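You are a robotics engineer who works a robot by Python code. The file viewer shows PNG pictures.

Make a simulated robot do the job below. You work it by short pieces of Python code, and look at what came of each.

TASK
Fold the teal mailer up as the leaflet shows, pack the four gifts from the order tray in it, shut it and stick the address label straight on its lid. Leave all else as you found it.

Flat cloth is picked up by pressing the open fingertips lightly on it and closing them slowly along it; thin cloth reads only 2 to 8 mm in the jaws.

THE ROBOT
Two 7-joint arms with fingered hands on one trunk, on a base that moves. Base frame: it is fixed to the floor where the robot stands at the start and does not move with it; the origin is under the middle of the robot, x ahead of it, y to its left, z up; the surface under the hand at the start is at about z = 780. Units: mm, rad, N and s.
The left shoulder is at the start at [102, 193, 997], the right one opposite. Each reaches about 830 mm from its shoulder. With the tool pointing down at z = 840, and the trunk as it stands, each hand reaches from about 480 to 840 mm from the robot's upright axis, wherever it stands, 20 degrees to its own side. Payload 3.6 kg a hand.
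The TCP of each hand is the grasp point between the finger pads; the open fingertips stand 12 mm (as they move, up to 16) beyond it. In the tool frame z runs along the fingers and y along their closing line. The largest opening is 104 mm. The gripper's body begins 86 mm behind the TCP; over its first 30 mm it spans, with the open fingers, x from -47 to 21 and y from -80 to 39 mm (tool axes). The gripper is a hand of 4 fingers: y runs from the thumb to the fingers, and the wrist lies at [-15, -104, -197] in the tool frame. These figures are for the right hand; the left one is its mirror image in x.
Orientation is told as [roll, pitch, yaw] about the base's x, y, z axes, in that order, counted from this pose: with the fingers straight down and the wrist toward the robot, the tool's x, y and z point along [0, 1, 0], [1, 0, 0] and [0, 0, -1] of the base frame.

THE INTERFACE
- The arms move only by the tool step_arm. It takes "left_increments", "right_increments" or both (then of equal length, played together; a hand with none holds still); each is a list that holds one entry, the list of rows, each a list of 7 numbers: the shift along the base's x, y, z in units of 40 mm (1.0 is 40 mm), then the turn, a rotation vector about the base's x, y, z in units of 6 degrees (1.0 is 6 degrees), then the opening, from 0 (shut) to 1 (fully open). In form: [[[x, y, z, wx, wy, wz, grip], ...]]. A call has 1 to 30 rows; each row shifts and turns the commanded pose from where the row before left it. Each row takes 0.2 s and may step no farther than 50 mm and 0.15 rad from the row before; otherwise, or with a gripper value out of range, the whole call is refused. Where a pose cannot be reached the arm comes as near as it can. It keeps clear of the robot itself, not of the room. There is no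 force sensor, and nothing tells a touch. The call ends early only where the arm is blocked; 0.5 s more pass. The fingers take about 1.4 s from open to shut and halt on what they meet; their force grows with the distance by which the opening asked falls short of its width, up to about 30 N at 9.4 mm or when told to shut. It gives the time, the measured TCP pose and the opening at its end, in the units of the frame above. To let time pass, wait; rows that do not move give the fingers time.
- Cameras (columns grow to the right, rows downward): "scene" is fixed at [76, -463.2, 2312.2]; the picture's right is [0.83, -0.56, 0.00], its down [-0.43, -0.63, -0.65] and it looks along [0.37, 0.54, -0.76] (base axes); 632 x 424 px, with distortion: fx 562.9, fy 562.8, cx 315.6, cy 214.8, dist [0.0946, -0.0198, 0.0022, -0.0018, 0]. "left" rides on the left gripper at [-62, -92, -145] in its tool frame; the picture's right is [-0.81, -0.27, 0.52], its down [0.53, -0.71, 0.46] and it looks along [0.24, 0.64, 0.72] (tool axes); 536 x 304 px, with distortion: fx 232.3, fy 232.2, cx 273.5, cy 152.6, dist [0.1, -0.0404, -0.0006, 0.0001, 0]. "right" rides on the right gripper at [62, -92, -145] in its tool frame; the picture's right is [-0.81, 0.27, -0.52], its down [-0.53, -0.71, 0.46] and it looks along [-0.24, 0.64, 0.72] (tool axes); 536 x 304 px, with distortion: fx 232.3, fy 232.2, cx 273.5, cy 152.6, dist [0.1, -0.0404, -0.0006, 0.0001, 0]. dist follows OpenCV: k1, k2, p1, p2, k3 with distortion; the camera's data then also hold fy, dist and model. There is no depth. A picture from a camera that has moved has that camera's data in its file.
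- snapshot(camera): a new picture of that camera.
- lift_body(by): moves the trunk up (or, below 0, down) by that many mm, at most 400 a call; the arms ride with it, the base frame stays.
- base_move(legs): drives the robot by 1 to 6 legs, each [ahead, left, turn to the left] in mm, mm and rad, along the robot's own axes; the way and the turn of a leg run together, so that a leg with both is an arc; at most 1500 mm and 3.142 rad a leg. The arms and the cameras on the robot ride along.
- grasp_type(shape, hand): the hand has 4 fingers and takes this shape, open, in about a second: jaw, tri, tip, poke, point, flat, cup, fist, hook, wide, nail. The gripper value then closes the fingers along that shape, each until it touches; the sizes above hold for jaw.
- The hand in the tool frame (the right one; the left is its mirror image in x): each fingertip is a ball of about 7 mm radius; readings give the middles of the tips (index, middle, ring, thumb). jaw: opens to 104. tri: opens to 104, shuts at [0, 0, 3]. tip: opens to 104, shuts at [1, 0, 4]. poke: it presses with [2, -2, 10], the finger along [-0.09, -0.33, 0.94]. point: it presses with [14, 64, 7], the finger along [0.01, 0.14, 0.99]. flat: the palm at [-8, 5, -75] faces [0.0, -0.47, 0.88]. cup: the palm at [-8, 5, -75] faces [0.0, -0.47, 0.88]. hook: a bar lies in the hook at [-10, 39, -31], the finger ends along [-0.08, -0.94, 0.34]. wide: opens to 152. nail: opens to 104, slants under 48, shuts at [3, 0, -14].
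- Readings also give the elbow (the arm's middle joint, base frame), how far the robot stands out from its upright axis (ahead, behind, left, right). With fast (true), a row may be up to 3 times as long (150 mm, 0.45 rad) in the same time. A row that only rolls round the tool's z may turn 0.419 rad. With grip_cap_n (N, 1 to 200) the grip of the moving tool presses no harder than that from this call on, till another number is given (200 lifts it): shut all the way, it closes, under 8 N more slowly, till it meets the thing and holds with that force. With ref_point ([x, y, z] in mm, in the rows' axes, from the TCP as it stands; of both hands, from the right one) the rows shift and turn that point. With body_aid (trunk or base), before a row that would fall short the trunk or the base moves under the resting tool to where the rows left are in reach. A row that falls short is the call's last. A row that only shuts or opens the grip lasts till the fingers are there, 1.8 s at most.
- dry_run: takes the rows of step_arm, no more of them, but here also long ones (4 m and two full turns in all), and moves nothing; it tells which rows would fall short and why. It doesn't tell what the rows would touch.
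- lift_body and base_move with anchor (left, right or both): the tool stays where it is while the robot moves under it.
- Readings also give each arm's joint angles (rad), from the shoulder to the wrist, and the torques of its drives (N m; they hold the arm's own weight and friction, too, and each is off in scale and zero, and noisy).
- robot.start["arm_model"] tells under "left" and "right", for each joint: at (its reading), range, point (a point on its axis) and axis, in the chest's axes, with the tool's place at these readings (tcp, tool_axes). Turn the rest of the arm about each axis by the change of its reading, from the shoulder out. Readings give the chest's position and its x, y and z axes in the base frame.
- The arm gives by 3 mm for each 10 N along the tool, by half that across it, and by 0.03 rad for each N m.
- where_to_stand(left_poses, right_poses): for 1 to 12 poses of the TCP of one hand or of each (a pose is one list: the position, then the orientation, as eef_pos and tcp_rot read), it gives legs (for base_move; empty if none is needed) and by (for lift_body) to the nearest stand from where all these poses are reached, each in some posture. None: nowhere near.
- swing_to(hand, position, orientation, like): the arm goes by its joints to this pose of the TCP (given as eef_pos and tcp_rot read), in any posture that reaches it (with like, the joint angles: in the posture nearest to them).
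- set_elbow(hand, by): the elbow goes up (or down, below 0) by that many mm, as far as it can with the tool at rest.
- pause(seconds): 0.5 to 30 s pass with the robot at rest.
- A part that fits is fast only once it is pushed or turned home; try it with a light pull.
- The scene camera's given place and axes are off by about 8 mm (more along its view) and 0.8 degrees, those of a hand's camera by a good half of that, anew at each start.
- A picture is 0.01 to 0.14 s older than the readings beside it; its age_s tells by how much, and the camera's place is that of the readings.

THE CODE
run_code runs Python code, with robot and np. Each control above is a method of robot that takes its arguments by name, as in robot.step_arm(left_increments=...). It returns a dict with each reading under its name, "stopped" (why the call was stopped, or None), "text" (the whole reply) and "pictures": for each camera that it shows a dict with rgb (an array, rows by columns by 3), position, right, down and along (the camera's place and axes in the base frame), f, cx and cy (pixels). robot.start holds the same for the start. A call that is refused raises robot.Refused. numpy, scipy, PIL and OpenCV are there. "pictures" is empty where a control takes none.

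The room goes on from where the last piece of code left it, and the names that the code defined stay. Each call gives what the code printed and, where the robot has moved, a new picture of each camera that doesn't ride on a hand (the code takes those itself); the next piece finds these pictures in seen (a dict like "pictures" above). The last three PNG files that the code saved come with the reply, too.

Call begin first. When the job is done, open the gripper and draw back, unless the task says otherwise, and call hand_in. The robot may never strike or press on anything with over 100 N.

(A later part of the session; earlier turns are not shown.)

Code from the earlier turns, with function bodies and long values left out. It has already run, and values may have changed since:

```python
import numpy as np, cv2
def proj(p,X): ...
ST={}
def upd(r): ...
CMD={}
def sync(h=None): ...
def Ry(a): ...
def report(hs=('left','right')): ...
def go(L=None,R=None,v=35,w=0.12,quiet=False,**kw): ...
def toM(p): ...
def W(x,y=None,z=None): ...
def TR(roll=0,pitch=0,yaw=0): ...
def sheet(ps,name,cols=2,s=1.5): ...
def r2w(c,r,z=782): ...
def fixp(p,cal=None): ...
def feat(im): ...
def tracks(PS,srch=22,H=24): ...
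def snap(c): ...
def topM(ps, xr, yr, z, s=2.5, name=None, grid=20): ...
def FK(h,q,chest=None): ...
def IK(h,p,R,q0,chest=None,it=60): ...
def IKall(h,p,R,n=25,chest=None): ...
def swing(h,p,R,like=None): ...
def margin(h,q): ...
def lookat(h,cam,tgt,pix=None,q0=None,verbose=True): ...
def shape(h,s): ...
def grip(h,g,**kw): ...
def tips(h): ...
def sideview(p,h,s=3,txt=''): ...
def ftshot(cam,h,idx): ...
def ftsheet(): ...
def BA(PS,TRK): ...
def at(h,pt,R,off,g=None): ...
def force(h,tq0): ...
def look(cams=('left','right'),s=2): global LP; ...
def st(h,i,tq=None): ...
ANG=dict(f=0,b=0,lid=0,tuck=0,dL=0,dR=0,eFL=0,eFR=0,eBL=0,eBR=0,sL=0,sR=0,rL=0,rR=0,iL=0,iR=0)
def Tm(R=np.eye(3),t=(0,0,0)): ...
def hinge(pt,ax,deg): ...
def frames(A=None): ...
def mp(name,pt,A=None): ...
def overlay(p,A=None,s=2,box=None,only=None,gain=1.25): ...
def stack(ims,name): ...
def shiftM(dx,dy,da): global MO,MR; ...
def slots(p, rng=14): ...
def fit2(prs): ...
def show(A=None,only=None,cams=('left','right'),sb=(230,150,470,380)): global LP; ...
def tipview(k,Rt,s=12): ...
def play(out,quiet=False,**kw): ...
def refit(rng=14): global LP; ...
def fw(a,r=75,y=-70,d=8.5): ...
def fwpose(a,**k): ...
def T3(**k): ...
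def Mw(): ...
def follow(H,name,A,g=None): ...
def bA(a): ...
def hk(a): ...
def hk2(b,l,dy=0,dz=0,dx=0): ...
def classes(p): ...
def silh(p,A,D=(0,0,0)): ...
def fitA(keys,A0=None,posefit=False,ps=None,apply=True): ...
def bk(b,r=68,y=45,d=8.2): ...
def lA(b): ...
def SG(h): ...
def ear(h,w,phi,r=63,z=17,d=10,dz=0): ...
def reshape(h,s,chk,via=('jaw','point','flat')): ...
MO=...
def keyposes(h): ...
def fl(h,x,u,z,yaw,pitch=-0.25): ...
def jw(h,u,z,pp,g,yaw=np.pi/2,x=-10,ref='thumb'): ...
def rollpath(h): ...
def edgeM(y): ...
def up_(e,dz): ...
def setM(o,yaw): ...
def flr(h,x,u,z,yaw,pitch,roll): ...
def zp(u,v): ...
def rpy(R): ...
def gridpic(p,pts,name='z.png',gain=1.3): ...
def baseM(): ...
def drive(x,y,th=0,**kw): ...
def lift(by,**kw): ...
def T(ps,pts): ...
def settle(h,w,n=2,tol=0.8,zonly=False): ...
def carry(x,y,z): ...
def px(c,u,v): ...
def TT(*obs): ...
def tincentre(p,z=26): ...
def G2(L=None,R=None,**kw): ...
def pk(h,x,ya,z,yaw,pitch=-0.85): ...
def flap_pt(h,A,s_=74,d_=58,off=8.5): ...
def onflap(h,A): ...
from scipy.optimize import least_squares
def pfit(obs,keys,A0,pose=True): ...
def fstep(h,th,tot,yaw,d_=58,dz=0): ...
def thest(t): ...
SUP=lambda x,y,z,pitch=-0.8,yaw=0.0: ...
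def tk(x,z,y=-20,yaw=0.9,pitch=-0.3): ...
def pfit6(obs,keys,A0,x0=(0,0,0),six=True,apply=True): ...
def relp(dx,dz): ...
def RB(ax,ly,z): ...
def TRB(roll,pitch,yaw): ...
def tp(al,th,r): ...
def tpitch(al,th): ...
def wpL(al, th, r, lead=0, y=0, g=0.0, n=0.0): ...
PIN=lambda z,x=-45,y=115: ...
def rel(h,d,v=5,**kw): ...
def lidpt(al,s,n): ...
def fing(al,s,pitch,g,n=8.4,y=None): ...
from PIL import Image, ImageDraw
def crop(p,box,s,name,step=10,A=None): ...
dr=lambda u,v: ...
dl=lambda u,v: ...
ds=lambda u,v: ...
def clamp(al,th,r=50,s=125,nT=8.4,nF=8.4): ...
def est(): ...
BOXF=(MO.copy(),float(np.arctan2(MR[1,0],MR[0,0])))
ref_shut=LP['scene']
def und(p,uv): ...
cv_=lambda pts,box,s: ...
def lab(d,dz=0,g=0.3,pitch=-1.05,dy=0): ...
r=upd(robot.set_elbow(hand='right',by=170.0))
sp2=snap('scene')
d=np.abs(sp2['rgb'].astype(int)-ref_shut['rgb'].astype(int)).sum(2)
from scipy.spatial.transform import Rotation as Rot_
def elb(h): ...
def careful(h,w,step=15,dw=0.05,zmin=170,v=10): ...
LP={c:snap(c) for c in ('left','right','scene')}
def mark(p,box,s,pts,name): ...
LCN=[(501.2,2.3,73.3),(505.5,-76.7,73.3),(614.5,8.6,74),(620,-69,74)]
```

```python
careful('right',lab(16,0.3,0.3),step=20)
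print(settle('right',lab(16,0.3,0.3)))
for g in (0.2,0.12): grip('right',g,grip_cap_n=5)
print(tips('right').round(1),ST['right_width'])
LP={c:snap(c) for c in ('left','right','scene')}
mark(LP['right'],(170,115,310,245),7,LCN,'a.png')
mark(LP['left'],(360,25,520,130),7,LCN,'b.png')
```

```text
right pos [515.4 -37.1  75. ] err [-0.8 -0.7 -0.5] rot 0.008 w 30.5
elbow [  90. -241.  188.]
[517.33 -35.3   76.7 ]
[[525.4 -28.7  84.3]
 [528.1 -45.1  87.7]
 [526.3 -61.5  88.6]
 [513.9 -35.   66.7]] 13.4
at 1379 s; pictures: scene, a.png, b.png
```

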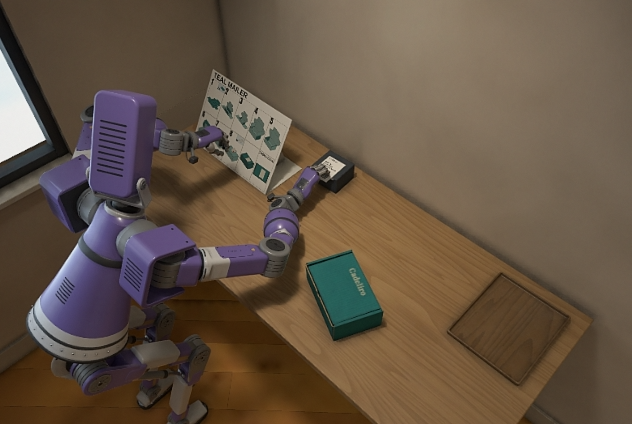

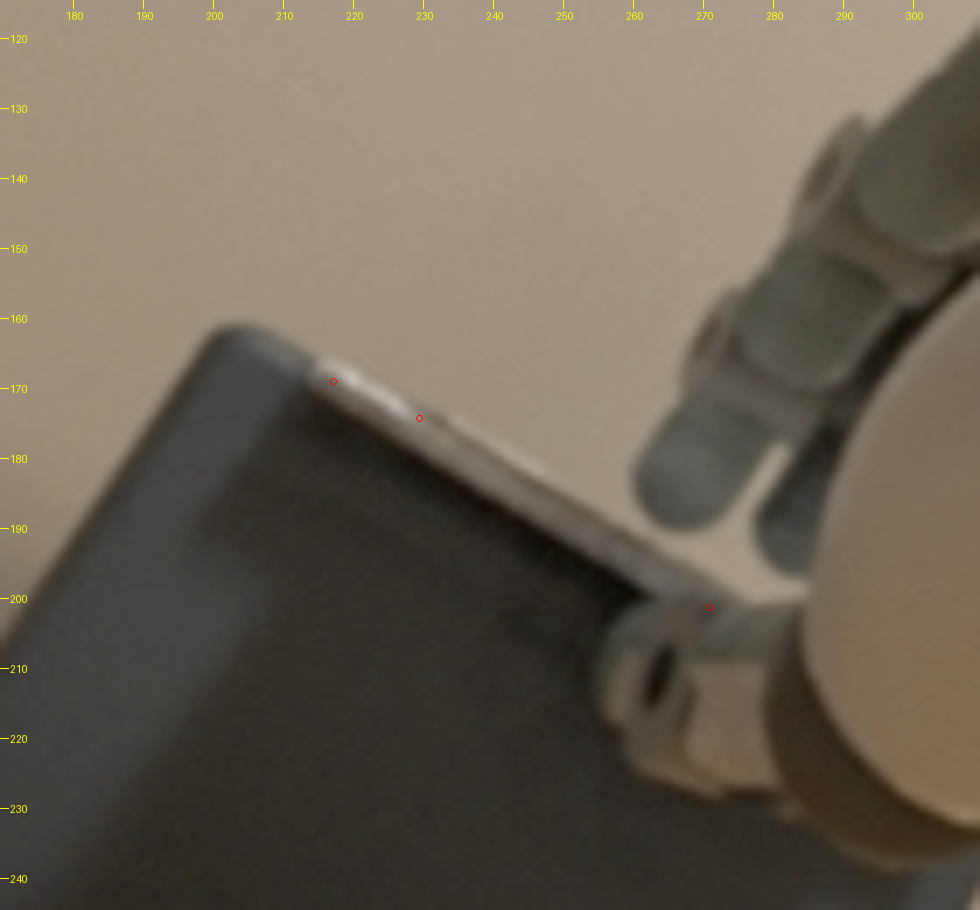

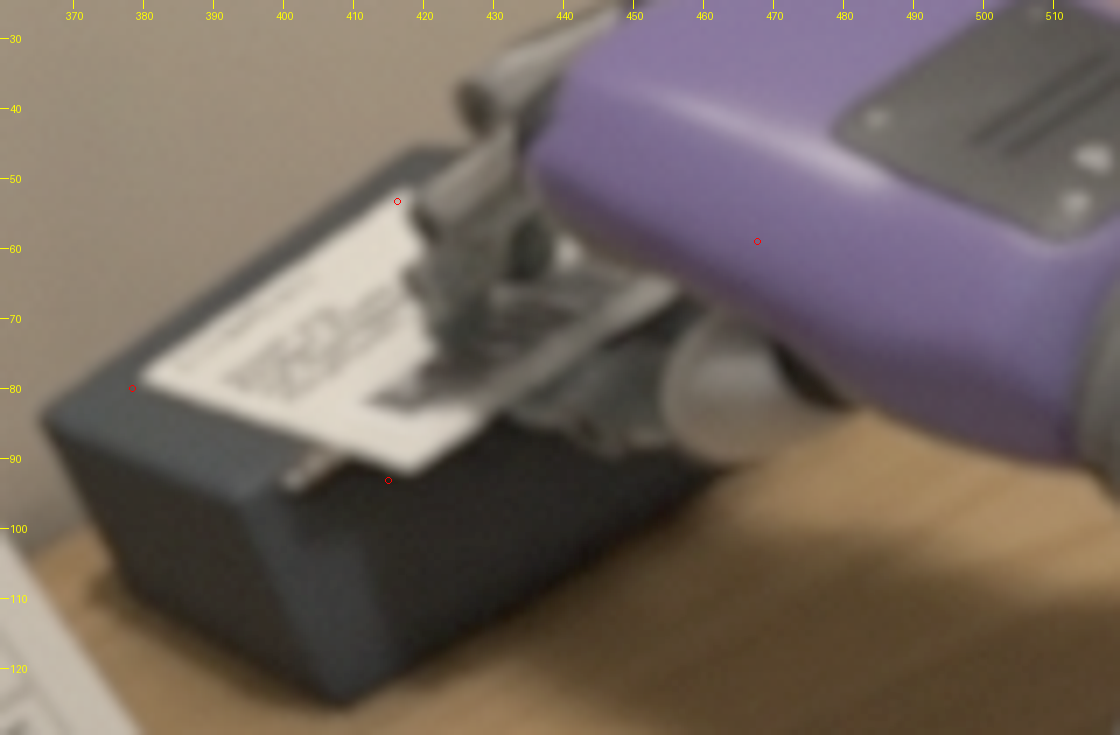

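```python
grip('right',0.0,grip_cap_n=5); robot.pause(seconds=0.6)
print(tips('right').round(1),ST['right_width'])
q1={c:snap(c) for c in ('left','right')}
rel('right',(0,0,8),v=3)
print(tips('right').round(1),ST['right_width'])
q2={c:snap(c) for c in ('left','right')}
def quad(qs,name,bl=(360,15,520,130),br=(160,115,320,230),s=5):
    ims=[]
    for q in qs: ims+= [crop(q['left'],bl,s,'t.png'),crop(q['right'],br,s,'t.png')]
    w=max(i.width for i in ims); h=max(i.height for i in ims)
    im=Image.new('RGB',(2*w,h*len(qs)))
    for k,i in enumerate(ims): im.paste(i,((k%2)*w,(k//2)*h))
    im.save(name)
    import os; os.remove('t.png')
quad([q1,q2],'a.png')
```

```text
[[523.4 -31.4  79.8]
 [524.9 -48.9  81.7]
 [521.6 -64.8  80.8]
 [515.5 -38.2  68.6]] 0.0
[[522.1 -30.1  85.8]
 [522.6 -46.9  89. ]
 [519.9 -64.4  86. ]
 [514.2 -37.   74.6]] 0.0
at 1381 s; pictures: scene, a.png
```

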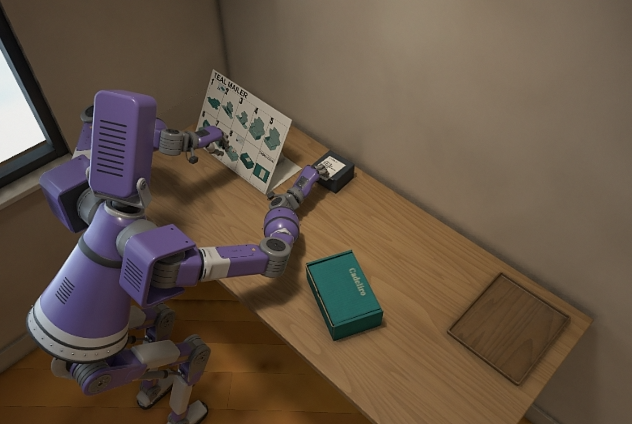

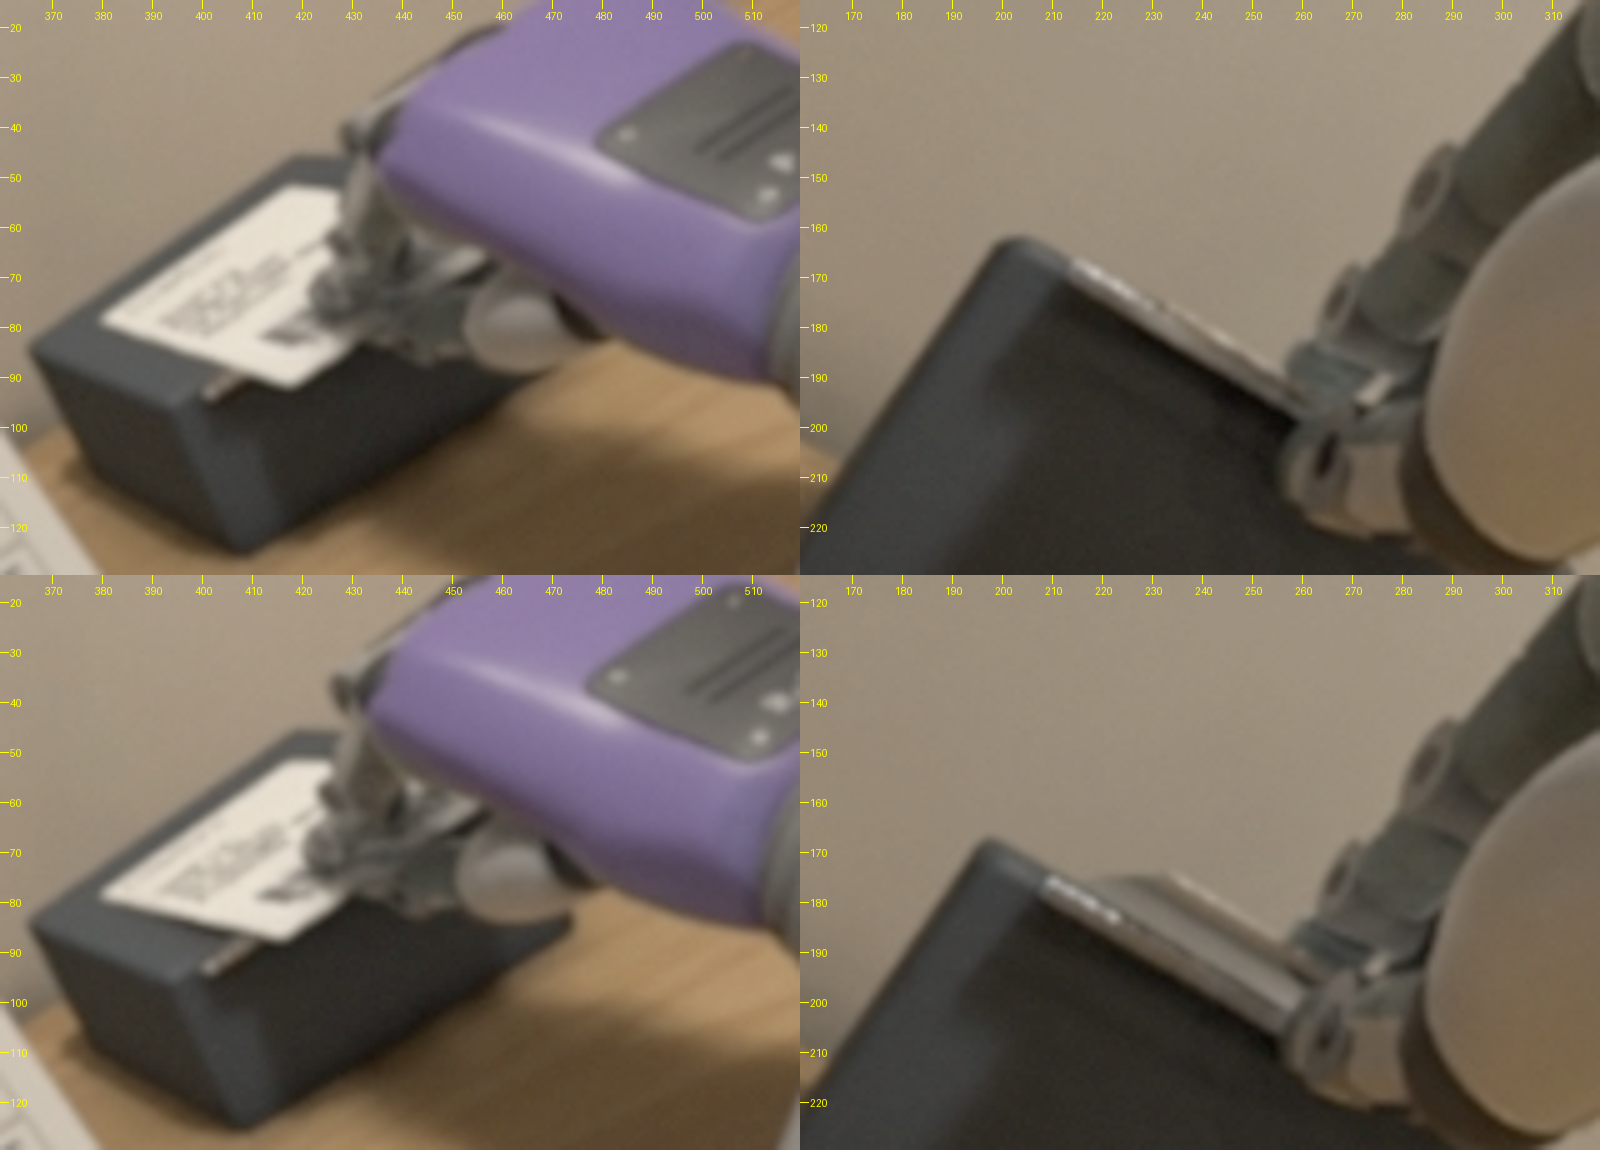

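```python
rel('right',(2,0,14),v=3); q1={c:snap(c) for c in ('left','right')}
rel('right',(5,0,18),v=3); q2={c:snap(c) for c in ('left','right')}
print(tips('right').round(1),ST['right_width'],elb('right'))
quad([q1,q2],'a.png',bl=(360,0,520,130),br=(150,130,310,260))
```

```text
[[528.6 -30.8 116.9]
 [531.1 -46.6 119.8]
 [526.9 -62.9 118.7]
 [522.7 -35.6 109.5]] 0.0 [  97.36 -248.5   210.8 ]
at 1385 s; pictures: scene, a.png
```

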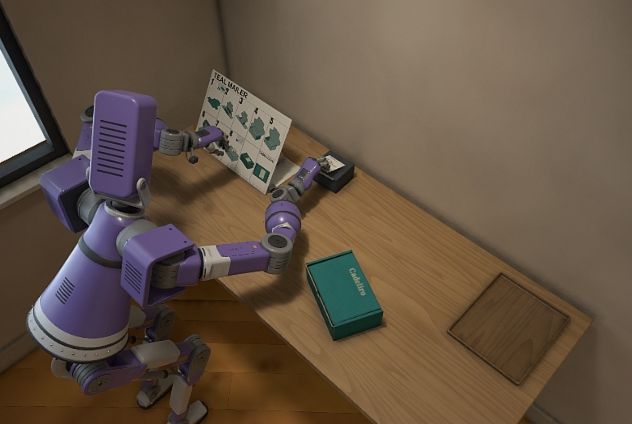

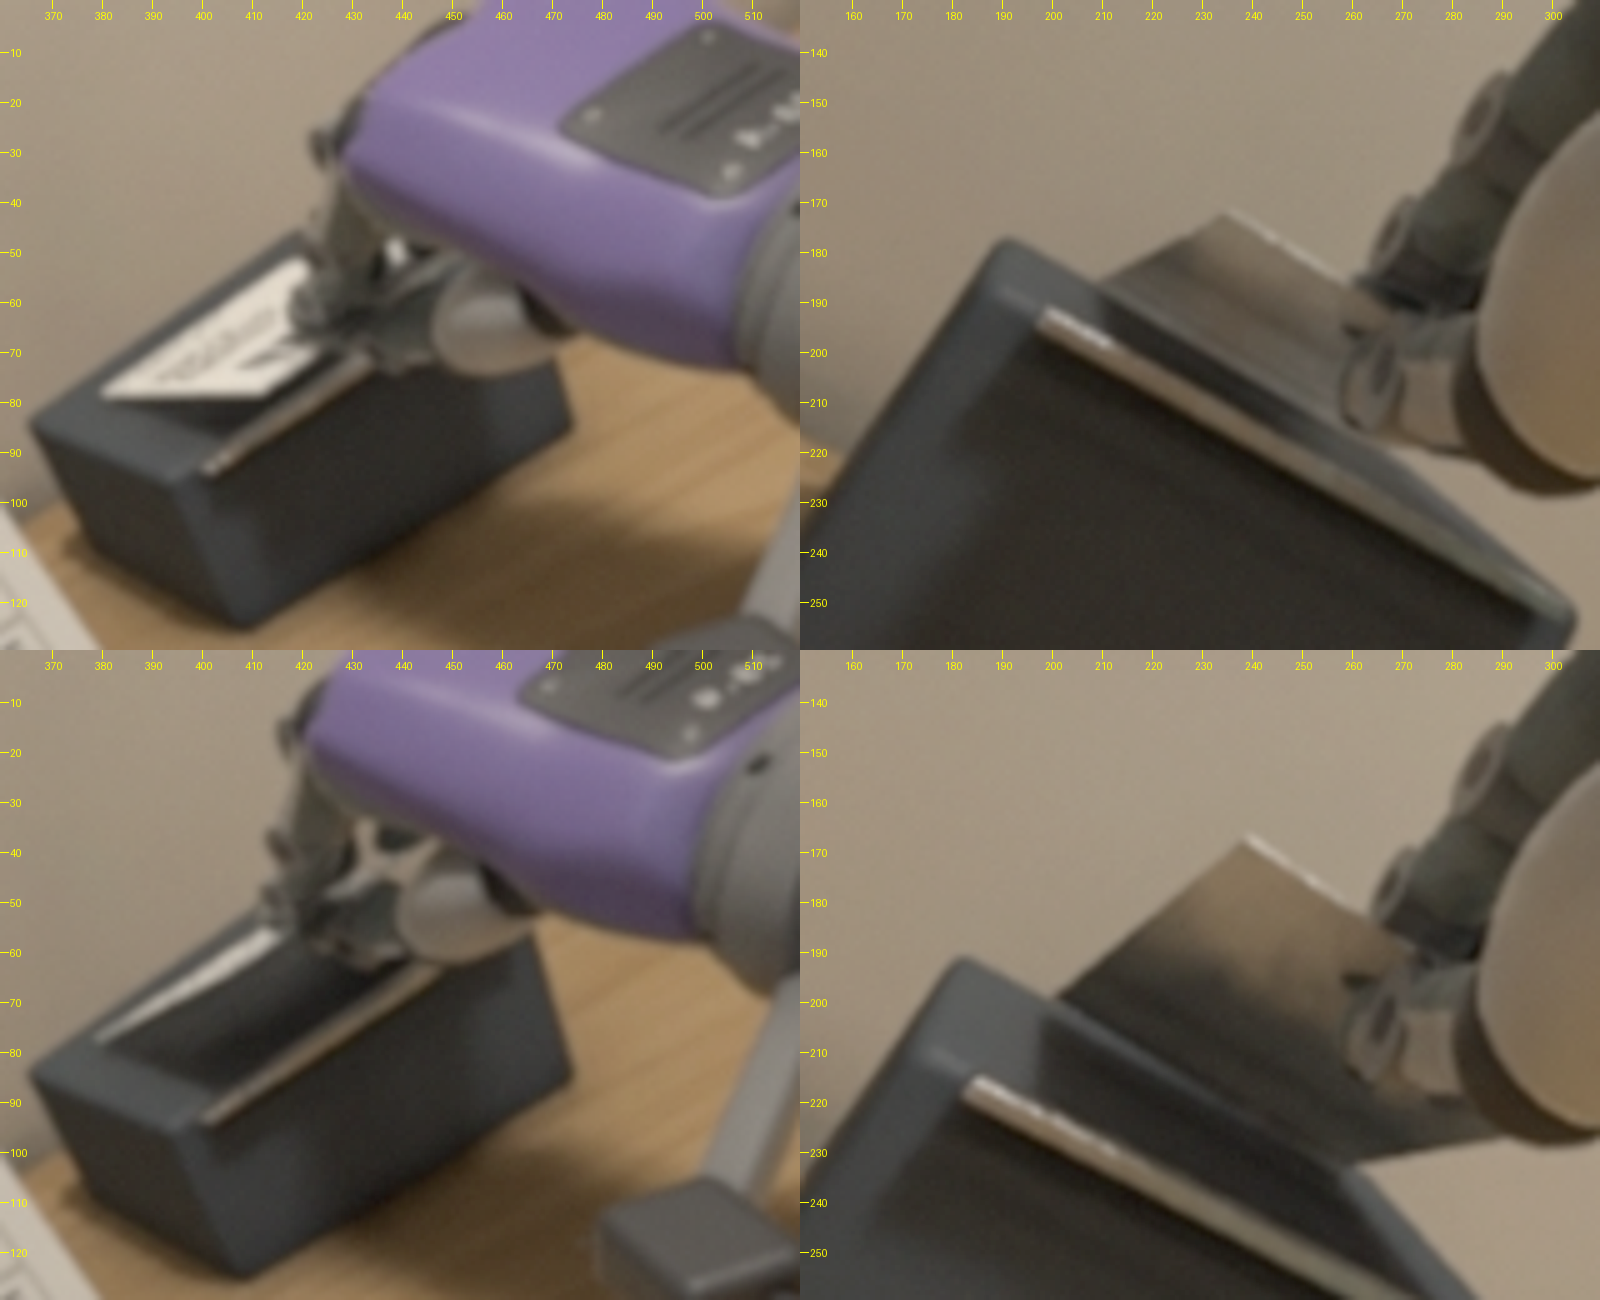

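```python
rel('right',(6,0,20),v=3); q1={c:snap(c) for c in ('left','right')}
rel('right',(3,0,25),v=3); q2={c:snap(c) for c in ('left','right')}
print(tips('right').round(1),ST['right_width'],elb('right'))
quad([q1,q2],'a.png',bl=(340,0,500,130),br=(150,140,310,270))
```

```text
[[538.3 -30.6 163. ]
 [540.8 -46.1 165.8]
 [535.8 -63.4 164.2]
 [532.3 -35.1 155.5]] 0.0 [ 101.83 -254.37  229.5 ]
at 1389 s; pictures: scene, a.png
```

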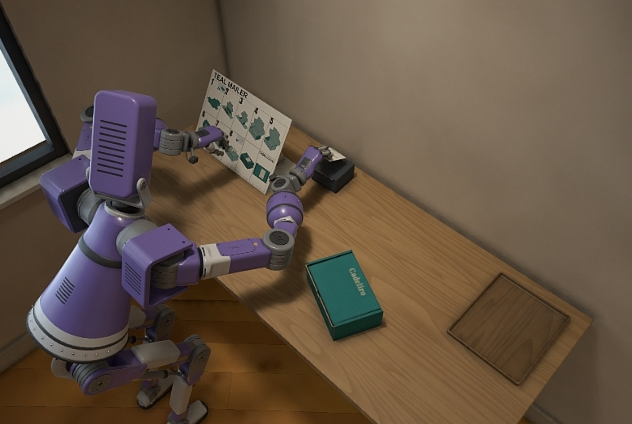

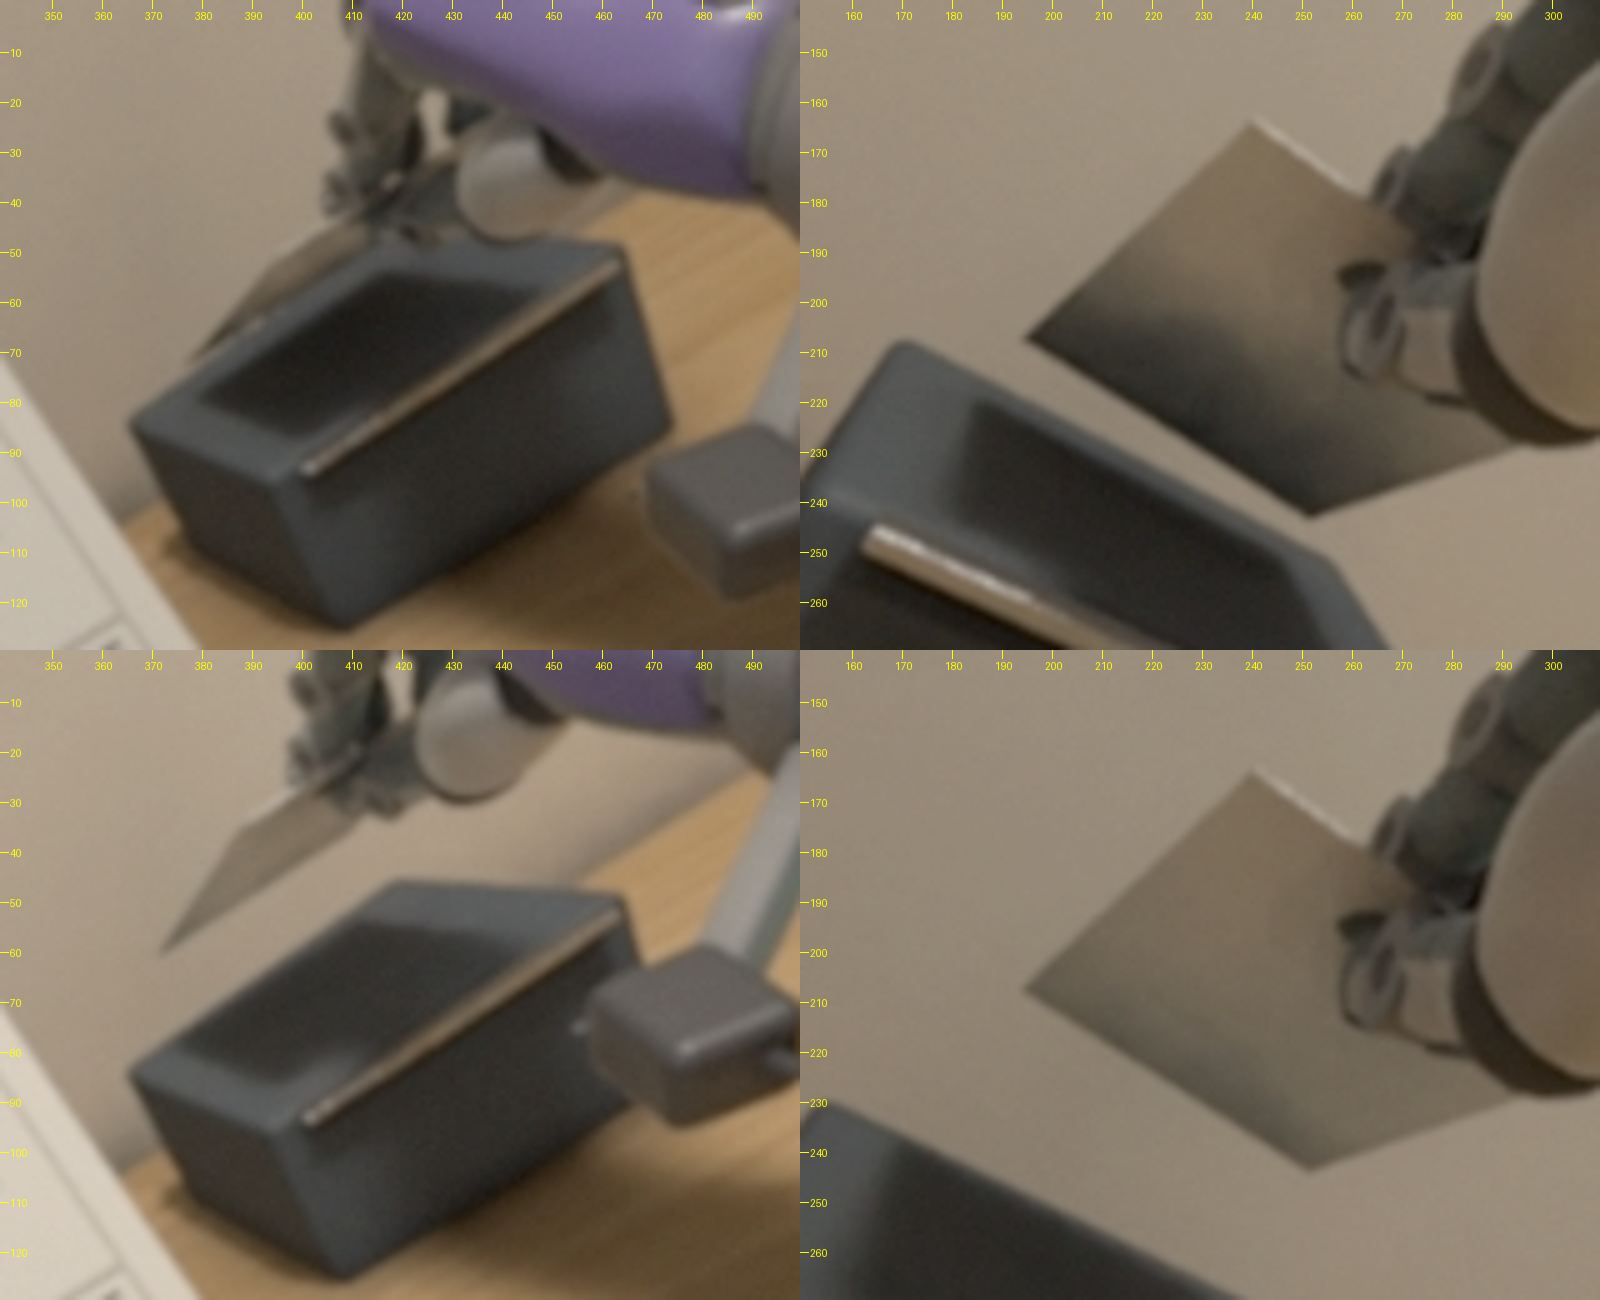

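```python
LW,LL=77.0,115.0
COR={'nl':(-LL/2,LW/2,0),'nr':(-LL/2,-LW/2,0),'fl':(LL/2,LW/2,0),'fr':(LL/2,-LW/2,0)}
def fitlab(obs,x0,prior=None):
    # obs: (pic,(u,v),'nl') corner or (pic,(u,v),('nl','nr')) point on an edge ; x = centre (M) + rotvec (M)
    def res(x):
        Rm=Rot_.from_rotvec(x[3:]).as_matrix(); out=[]
        P=lambda p,k: np.ravel(proj(p,W(*(x[:3]+Rm@np.array(COR[k])))))
        for p,uv,k in obs:
            if isinstance(k,str): out+=list(P(p,k)-uv)
            else:
                a,b=P(p,k[0]),P(p,k[1]); n=np.array([a[1]-b[1],b[0]-a[0]]); out.append((np.array(uv)-a)@n/np.linalg.norm(n))
        if prior: out+=list(prior(x,Rm))
        return np.array(out)
    s=least_squares(res,x0); Rm=Rot_.from_rotvec(s.x[3:]).as_matrix()
    print('centre',s.x[:3].round(1),'yaw,pitch,roll',np.degrees(Rot_.from_matrix(Rm).as_euler('ZYX')).round(1),'res',s.fun.round(1))
    print({k:(s.x[:3]+Rm@np.array(v)).round(1).tolist() for k,v in COR.items()})
    return s.x[:3],Rm
rr=cv_([(452,120),(222,339),(511,521),(715,448),(560,193)],(150,140),5); ll=cv_([(160,307),(240,175)],(340,0),5)
ob=[(q2['right'],rr[0],'nl'),(q2['right'],rr[1],'fl'),(q2['right'],rr[2],'fr'),(q2['right'],rr[3],('fr','nr')),(q2['right'],rr[4],('nl','nr'))]
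x0=np.array([570,-33,135,0,0.5,0.06])
c1,R1=fitlab(ob,x0)
c2,R2=fitlab(ob+[(q2['left'],ll[0],'fl'),(q2['left'],ll[1],'nl')],x0)
print([(R2.T@(t-c2)).round(1).tolist() for t in tips('right')])
rel('right',(0,0,40),v=8)
r=robot.base_move(legs=[[-200.0,0.0,0.0]]); upd(r); sync(); print(r['stopped'],baseM()); report()
crop(snap('right'),(150,140,310,270),5,'a.png')
```

```text
centre [569.8 -32.9 138.9] yaw,pitch,roll [ 4.1 29.5  3.8] res [ 0.2 -0.3 -0.   0.1  0.  -0.1 -0.  -0.3]
{'nl': [518.3, 1.9, 169.5], 'nr': [521.4, -74.9, 165.1], 'fl': [618.2, 9.1, 112.8], 'fr': [621.2, -67.7, 108.4]}
centre [570.  -33.6 139.2] yaw,pitch,roll [ 4.1 29.6  3.7] res [ 1.1 -0.   0.7  0.3  0.7 -0.  -0.3  0.1 -1.8  1.9 -0.8  1.5]
{'nl': [518.6, 1.2, 169.7], 'nr': [521.7, -75.6, 165.3], 'fl': [618.4, 8.4, 113.0], 'fr': [621.4, -68.5, 108.6]}
[[-39.1, 5.6, 4.9], [-39.3, -9.8, 9.0], [-43.9, -26.9, 5.7], [-40.9, 0.9, -4.4]]
None (array([-458.88,   59.03]), np.float64(-0.0010000000000000564))
left pos [ 81.9 200.2 197.5] err [0. 0. 0.] rot 0.000 w 4.7
right pos [333.5 -34.2 201.9] err [0. 0. 0.] rot 0.000 w 0.0
at 1392 s; pictures: scene, a.png
```

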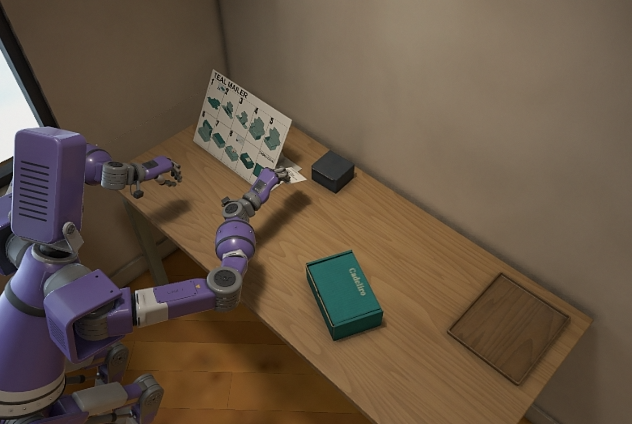

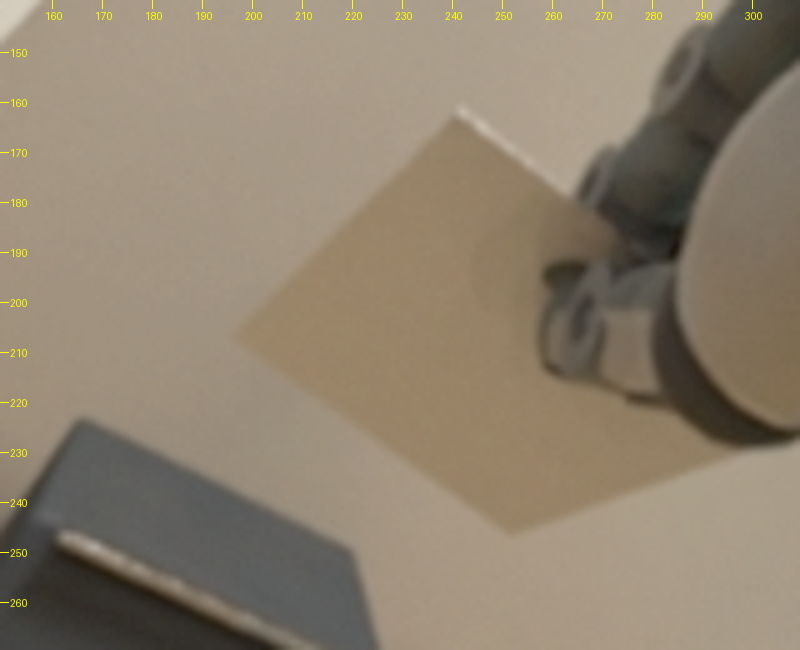

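```python
TF=(MO.copy(),0.212)
setM(BOXF[0],BOXF[1]); b,t=baseM(); print(b,t)
r=robot.base_move(legs=[[0.0,0.0,float(-t)]]); upd(r); sync(); print(r['stopped'],baseM()); report()
a1=crop(snap('right'),(150,140,310,270),5,'a.png')
careful('right',(W(-240,30,200),TR(0,-1.05,0),0.0),step=40,v=15,zmin=120)
drive(-600,60); report()
print(elb('right'),elb('left'))
a2=crop(snap('right'),(150,140,310,270),5,'a.png')
im=Image.new('RGB',(1600,650)); im.paste(a1,(0,0)); im.paste(a2,(800,0)); im.save('a.png')
```

```text
M: [679.25 275.98 781.  ] -0.2500242869152964
[-816.92  127.97] 0.4610242869152964
None (array([-814.54,  127.14]), np.float64(0.006024286915296384))
left pos [-278.7  272.4  197.4] err [0. 0. 0.] rot 0.000 w 4.7
right pos [-25.4  38.3 199.9] err [0. 0. 0.] rot 0.000 w 0.0
right pos [-241.    29.4  203.3] err [-1.  -0.6  3.3] rot 0.003 w 0.0
elbow [-514. -268.  233.]
drive None (array([-600.13,   64.33]), np.float64(0.010024286915296388)) [593.0, 279.0, 497.0, 462.0]
left pos [-64.1 206.4 197.7] err [0. 0. 0.] rot 0.000 w 4.7
right pos [-26.  -35.8 201.7] err [0. 0. 0.] rot 0.000 w 0.0
[-300.09 -334.22  231.1 ] [-319.99  495.45  303.5 ]
at 1403 s; pictures: scene, a.png
```

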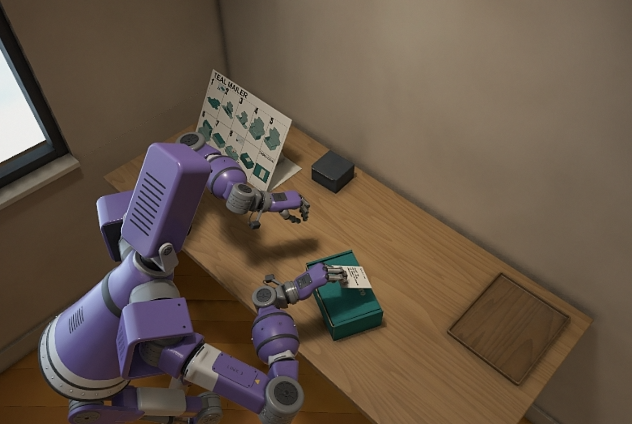

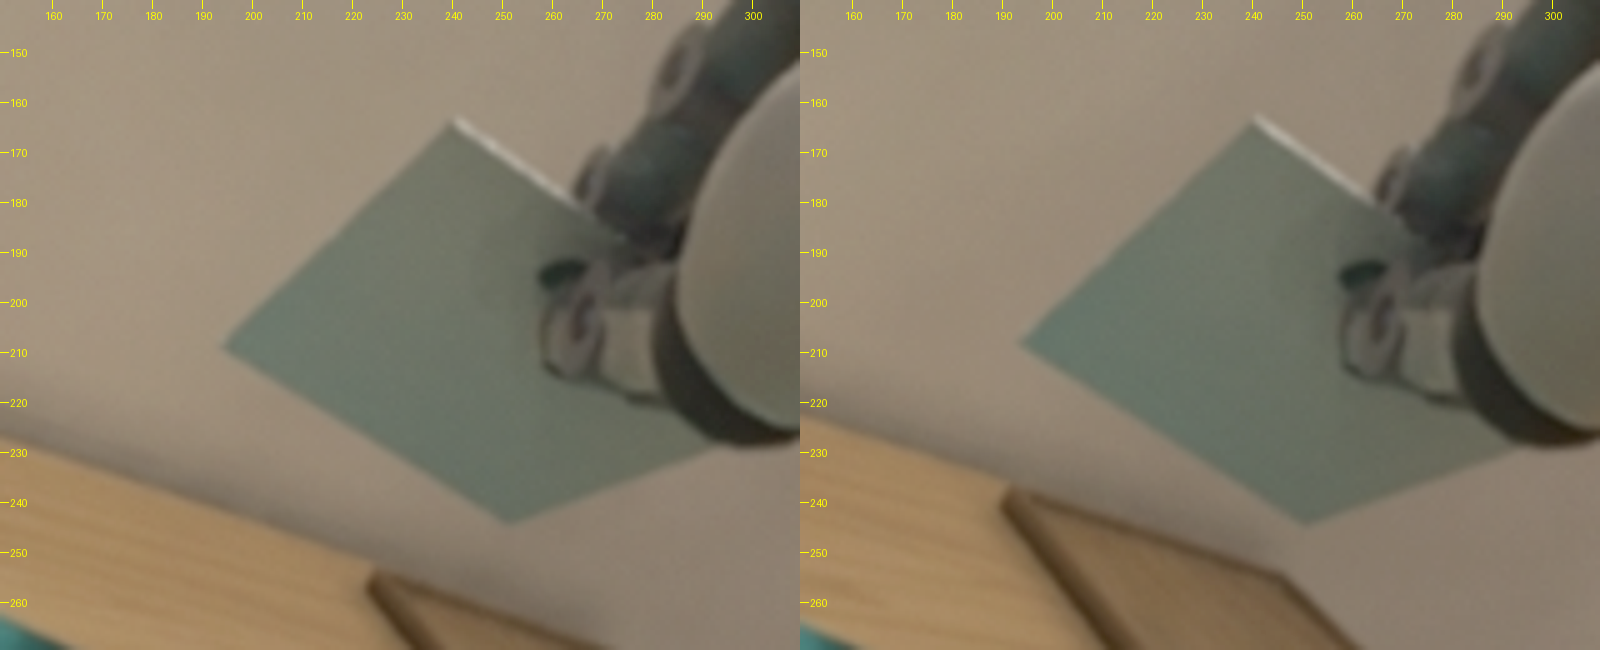

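```python
shape('left','poke')
wl=pk('left',70,110,170,1.1,-0.6)
G2(L=[wl],v=20); print(elb('left'),ST['left_joint angles'])
ANG.update(lid=91.5,tuck=90)
show(ANG,only=['f','lid','sL','sR','rL','rR'])
```

```text
DRY(9 rows): every row is in reach
left pos [ 71.3 114.2 173. ] err [-0.2  1.6  0.1] rot 0.003 w 0.0
[-264.08  421.18  254.2 ] [1.871, 0.639, -1.21, 1.253, 2.182, -0.698, -0.942]
at 1407 s; pictures: scene, hands.png, sc.png
```

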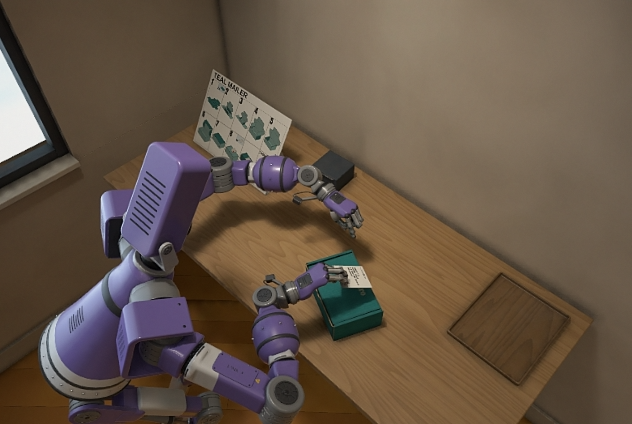

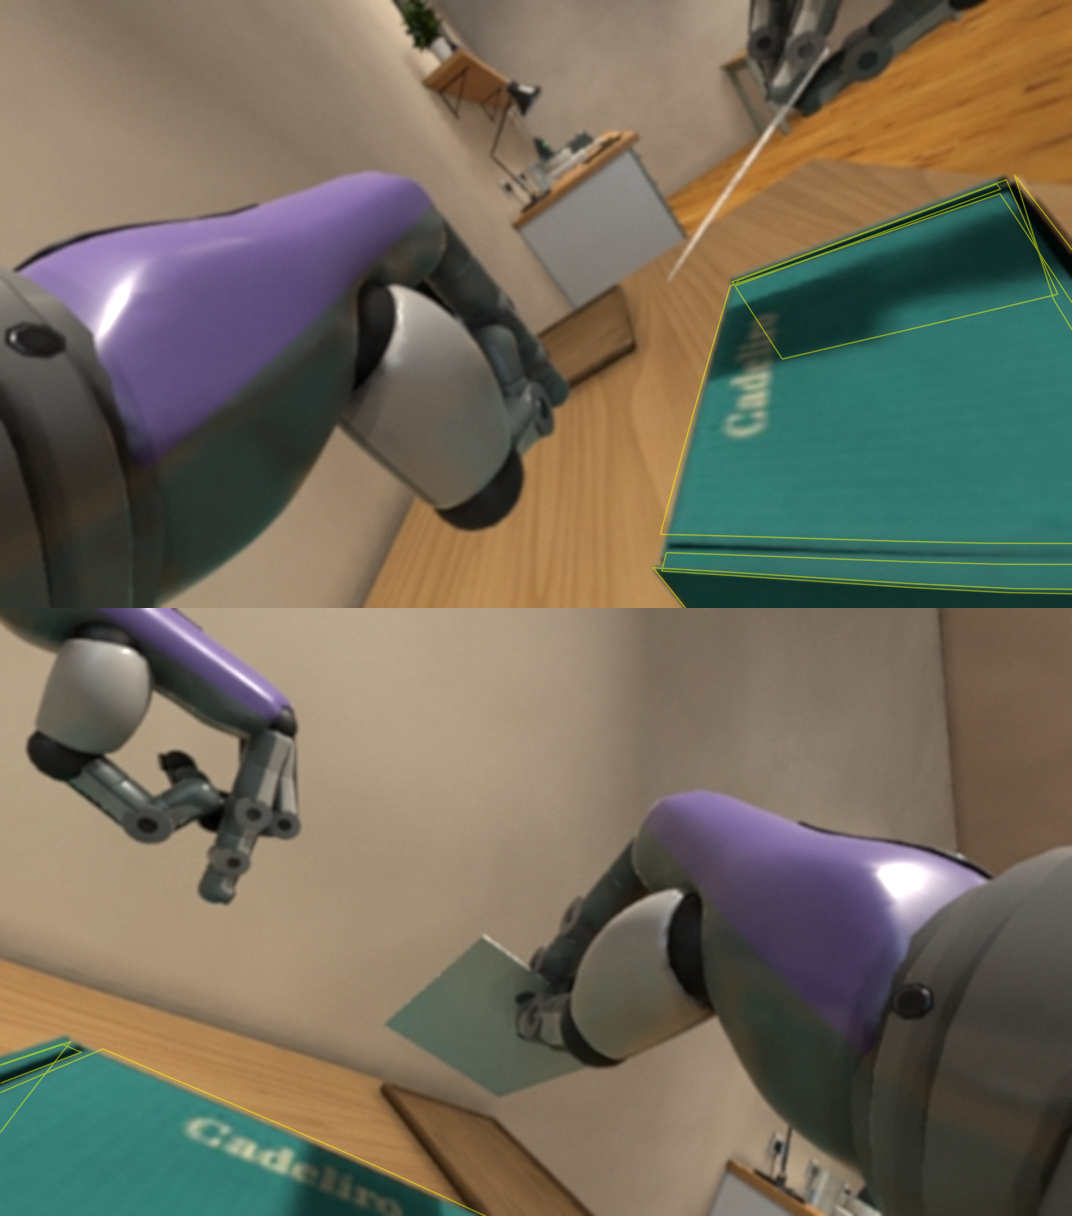

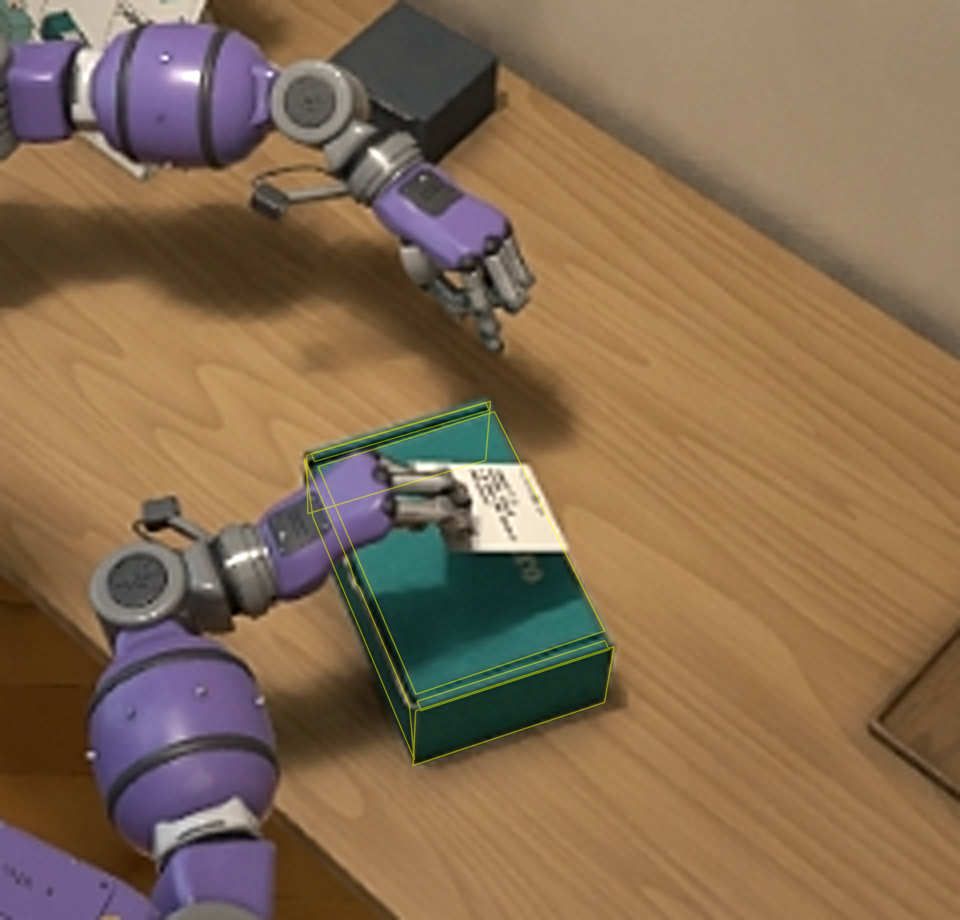

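```python
a1=crop(LP['right'],(180,150,310,260),6,'a.png'); a2=crop(LP['left'],(320,15,430,150),6,'a.png'); 
im=Image.new('RGB',(1440,810)); im.paste(a1,(0,0)); im.paste(a2,(780,0)); im.save('a.png')
crop(LP['scene'],(300,245,390,345),11,'b.png',5)
topM([LP['left']],(-100,100),(-140,140),781+83.5,4,'c.png',20)
```

```text
at 1407 s; pictures: a.png, b.png, c.png
```

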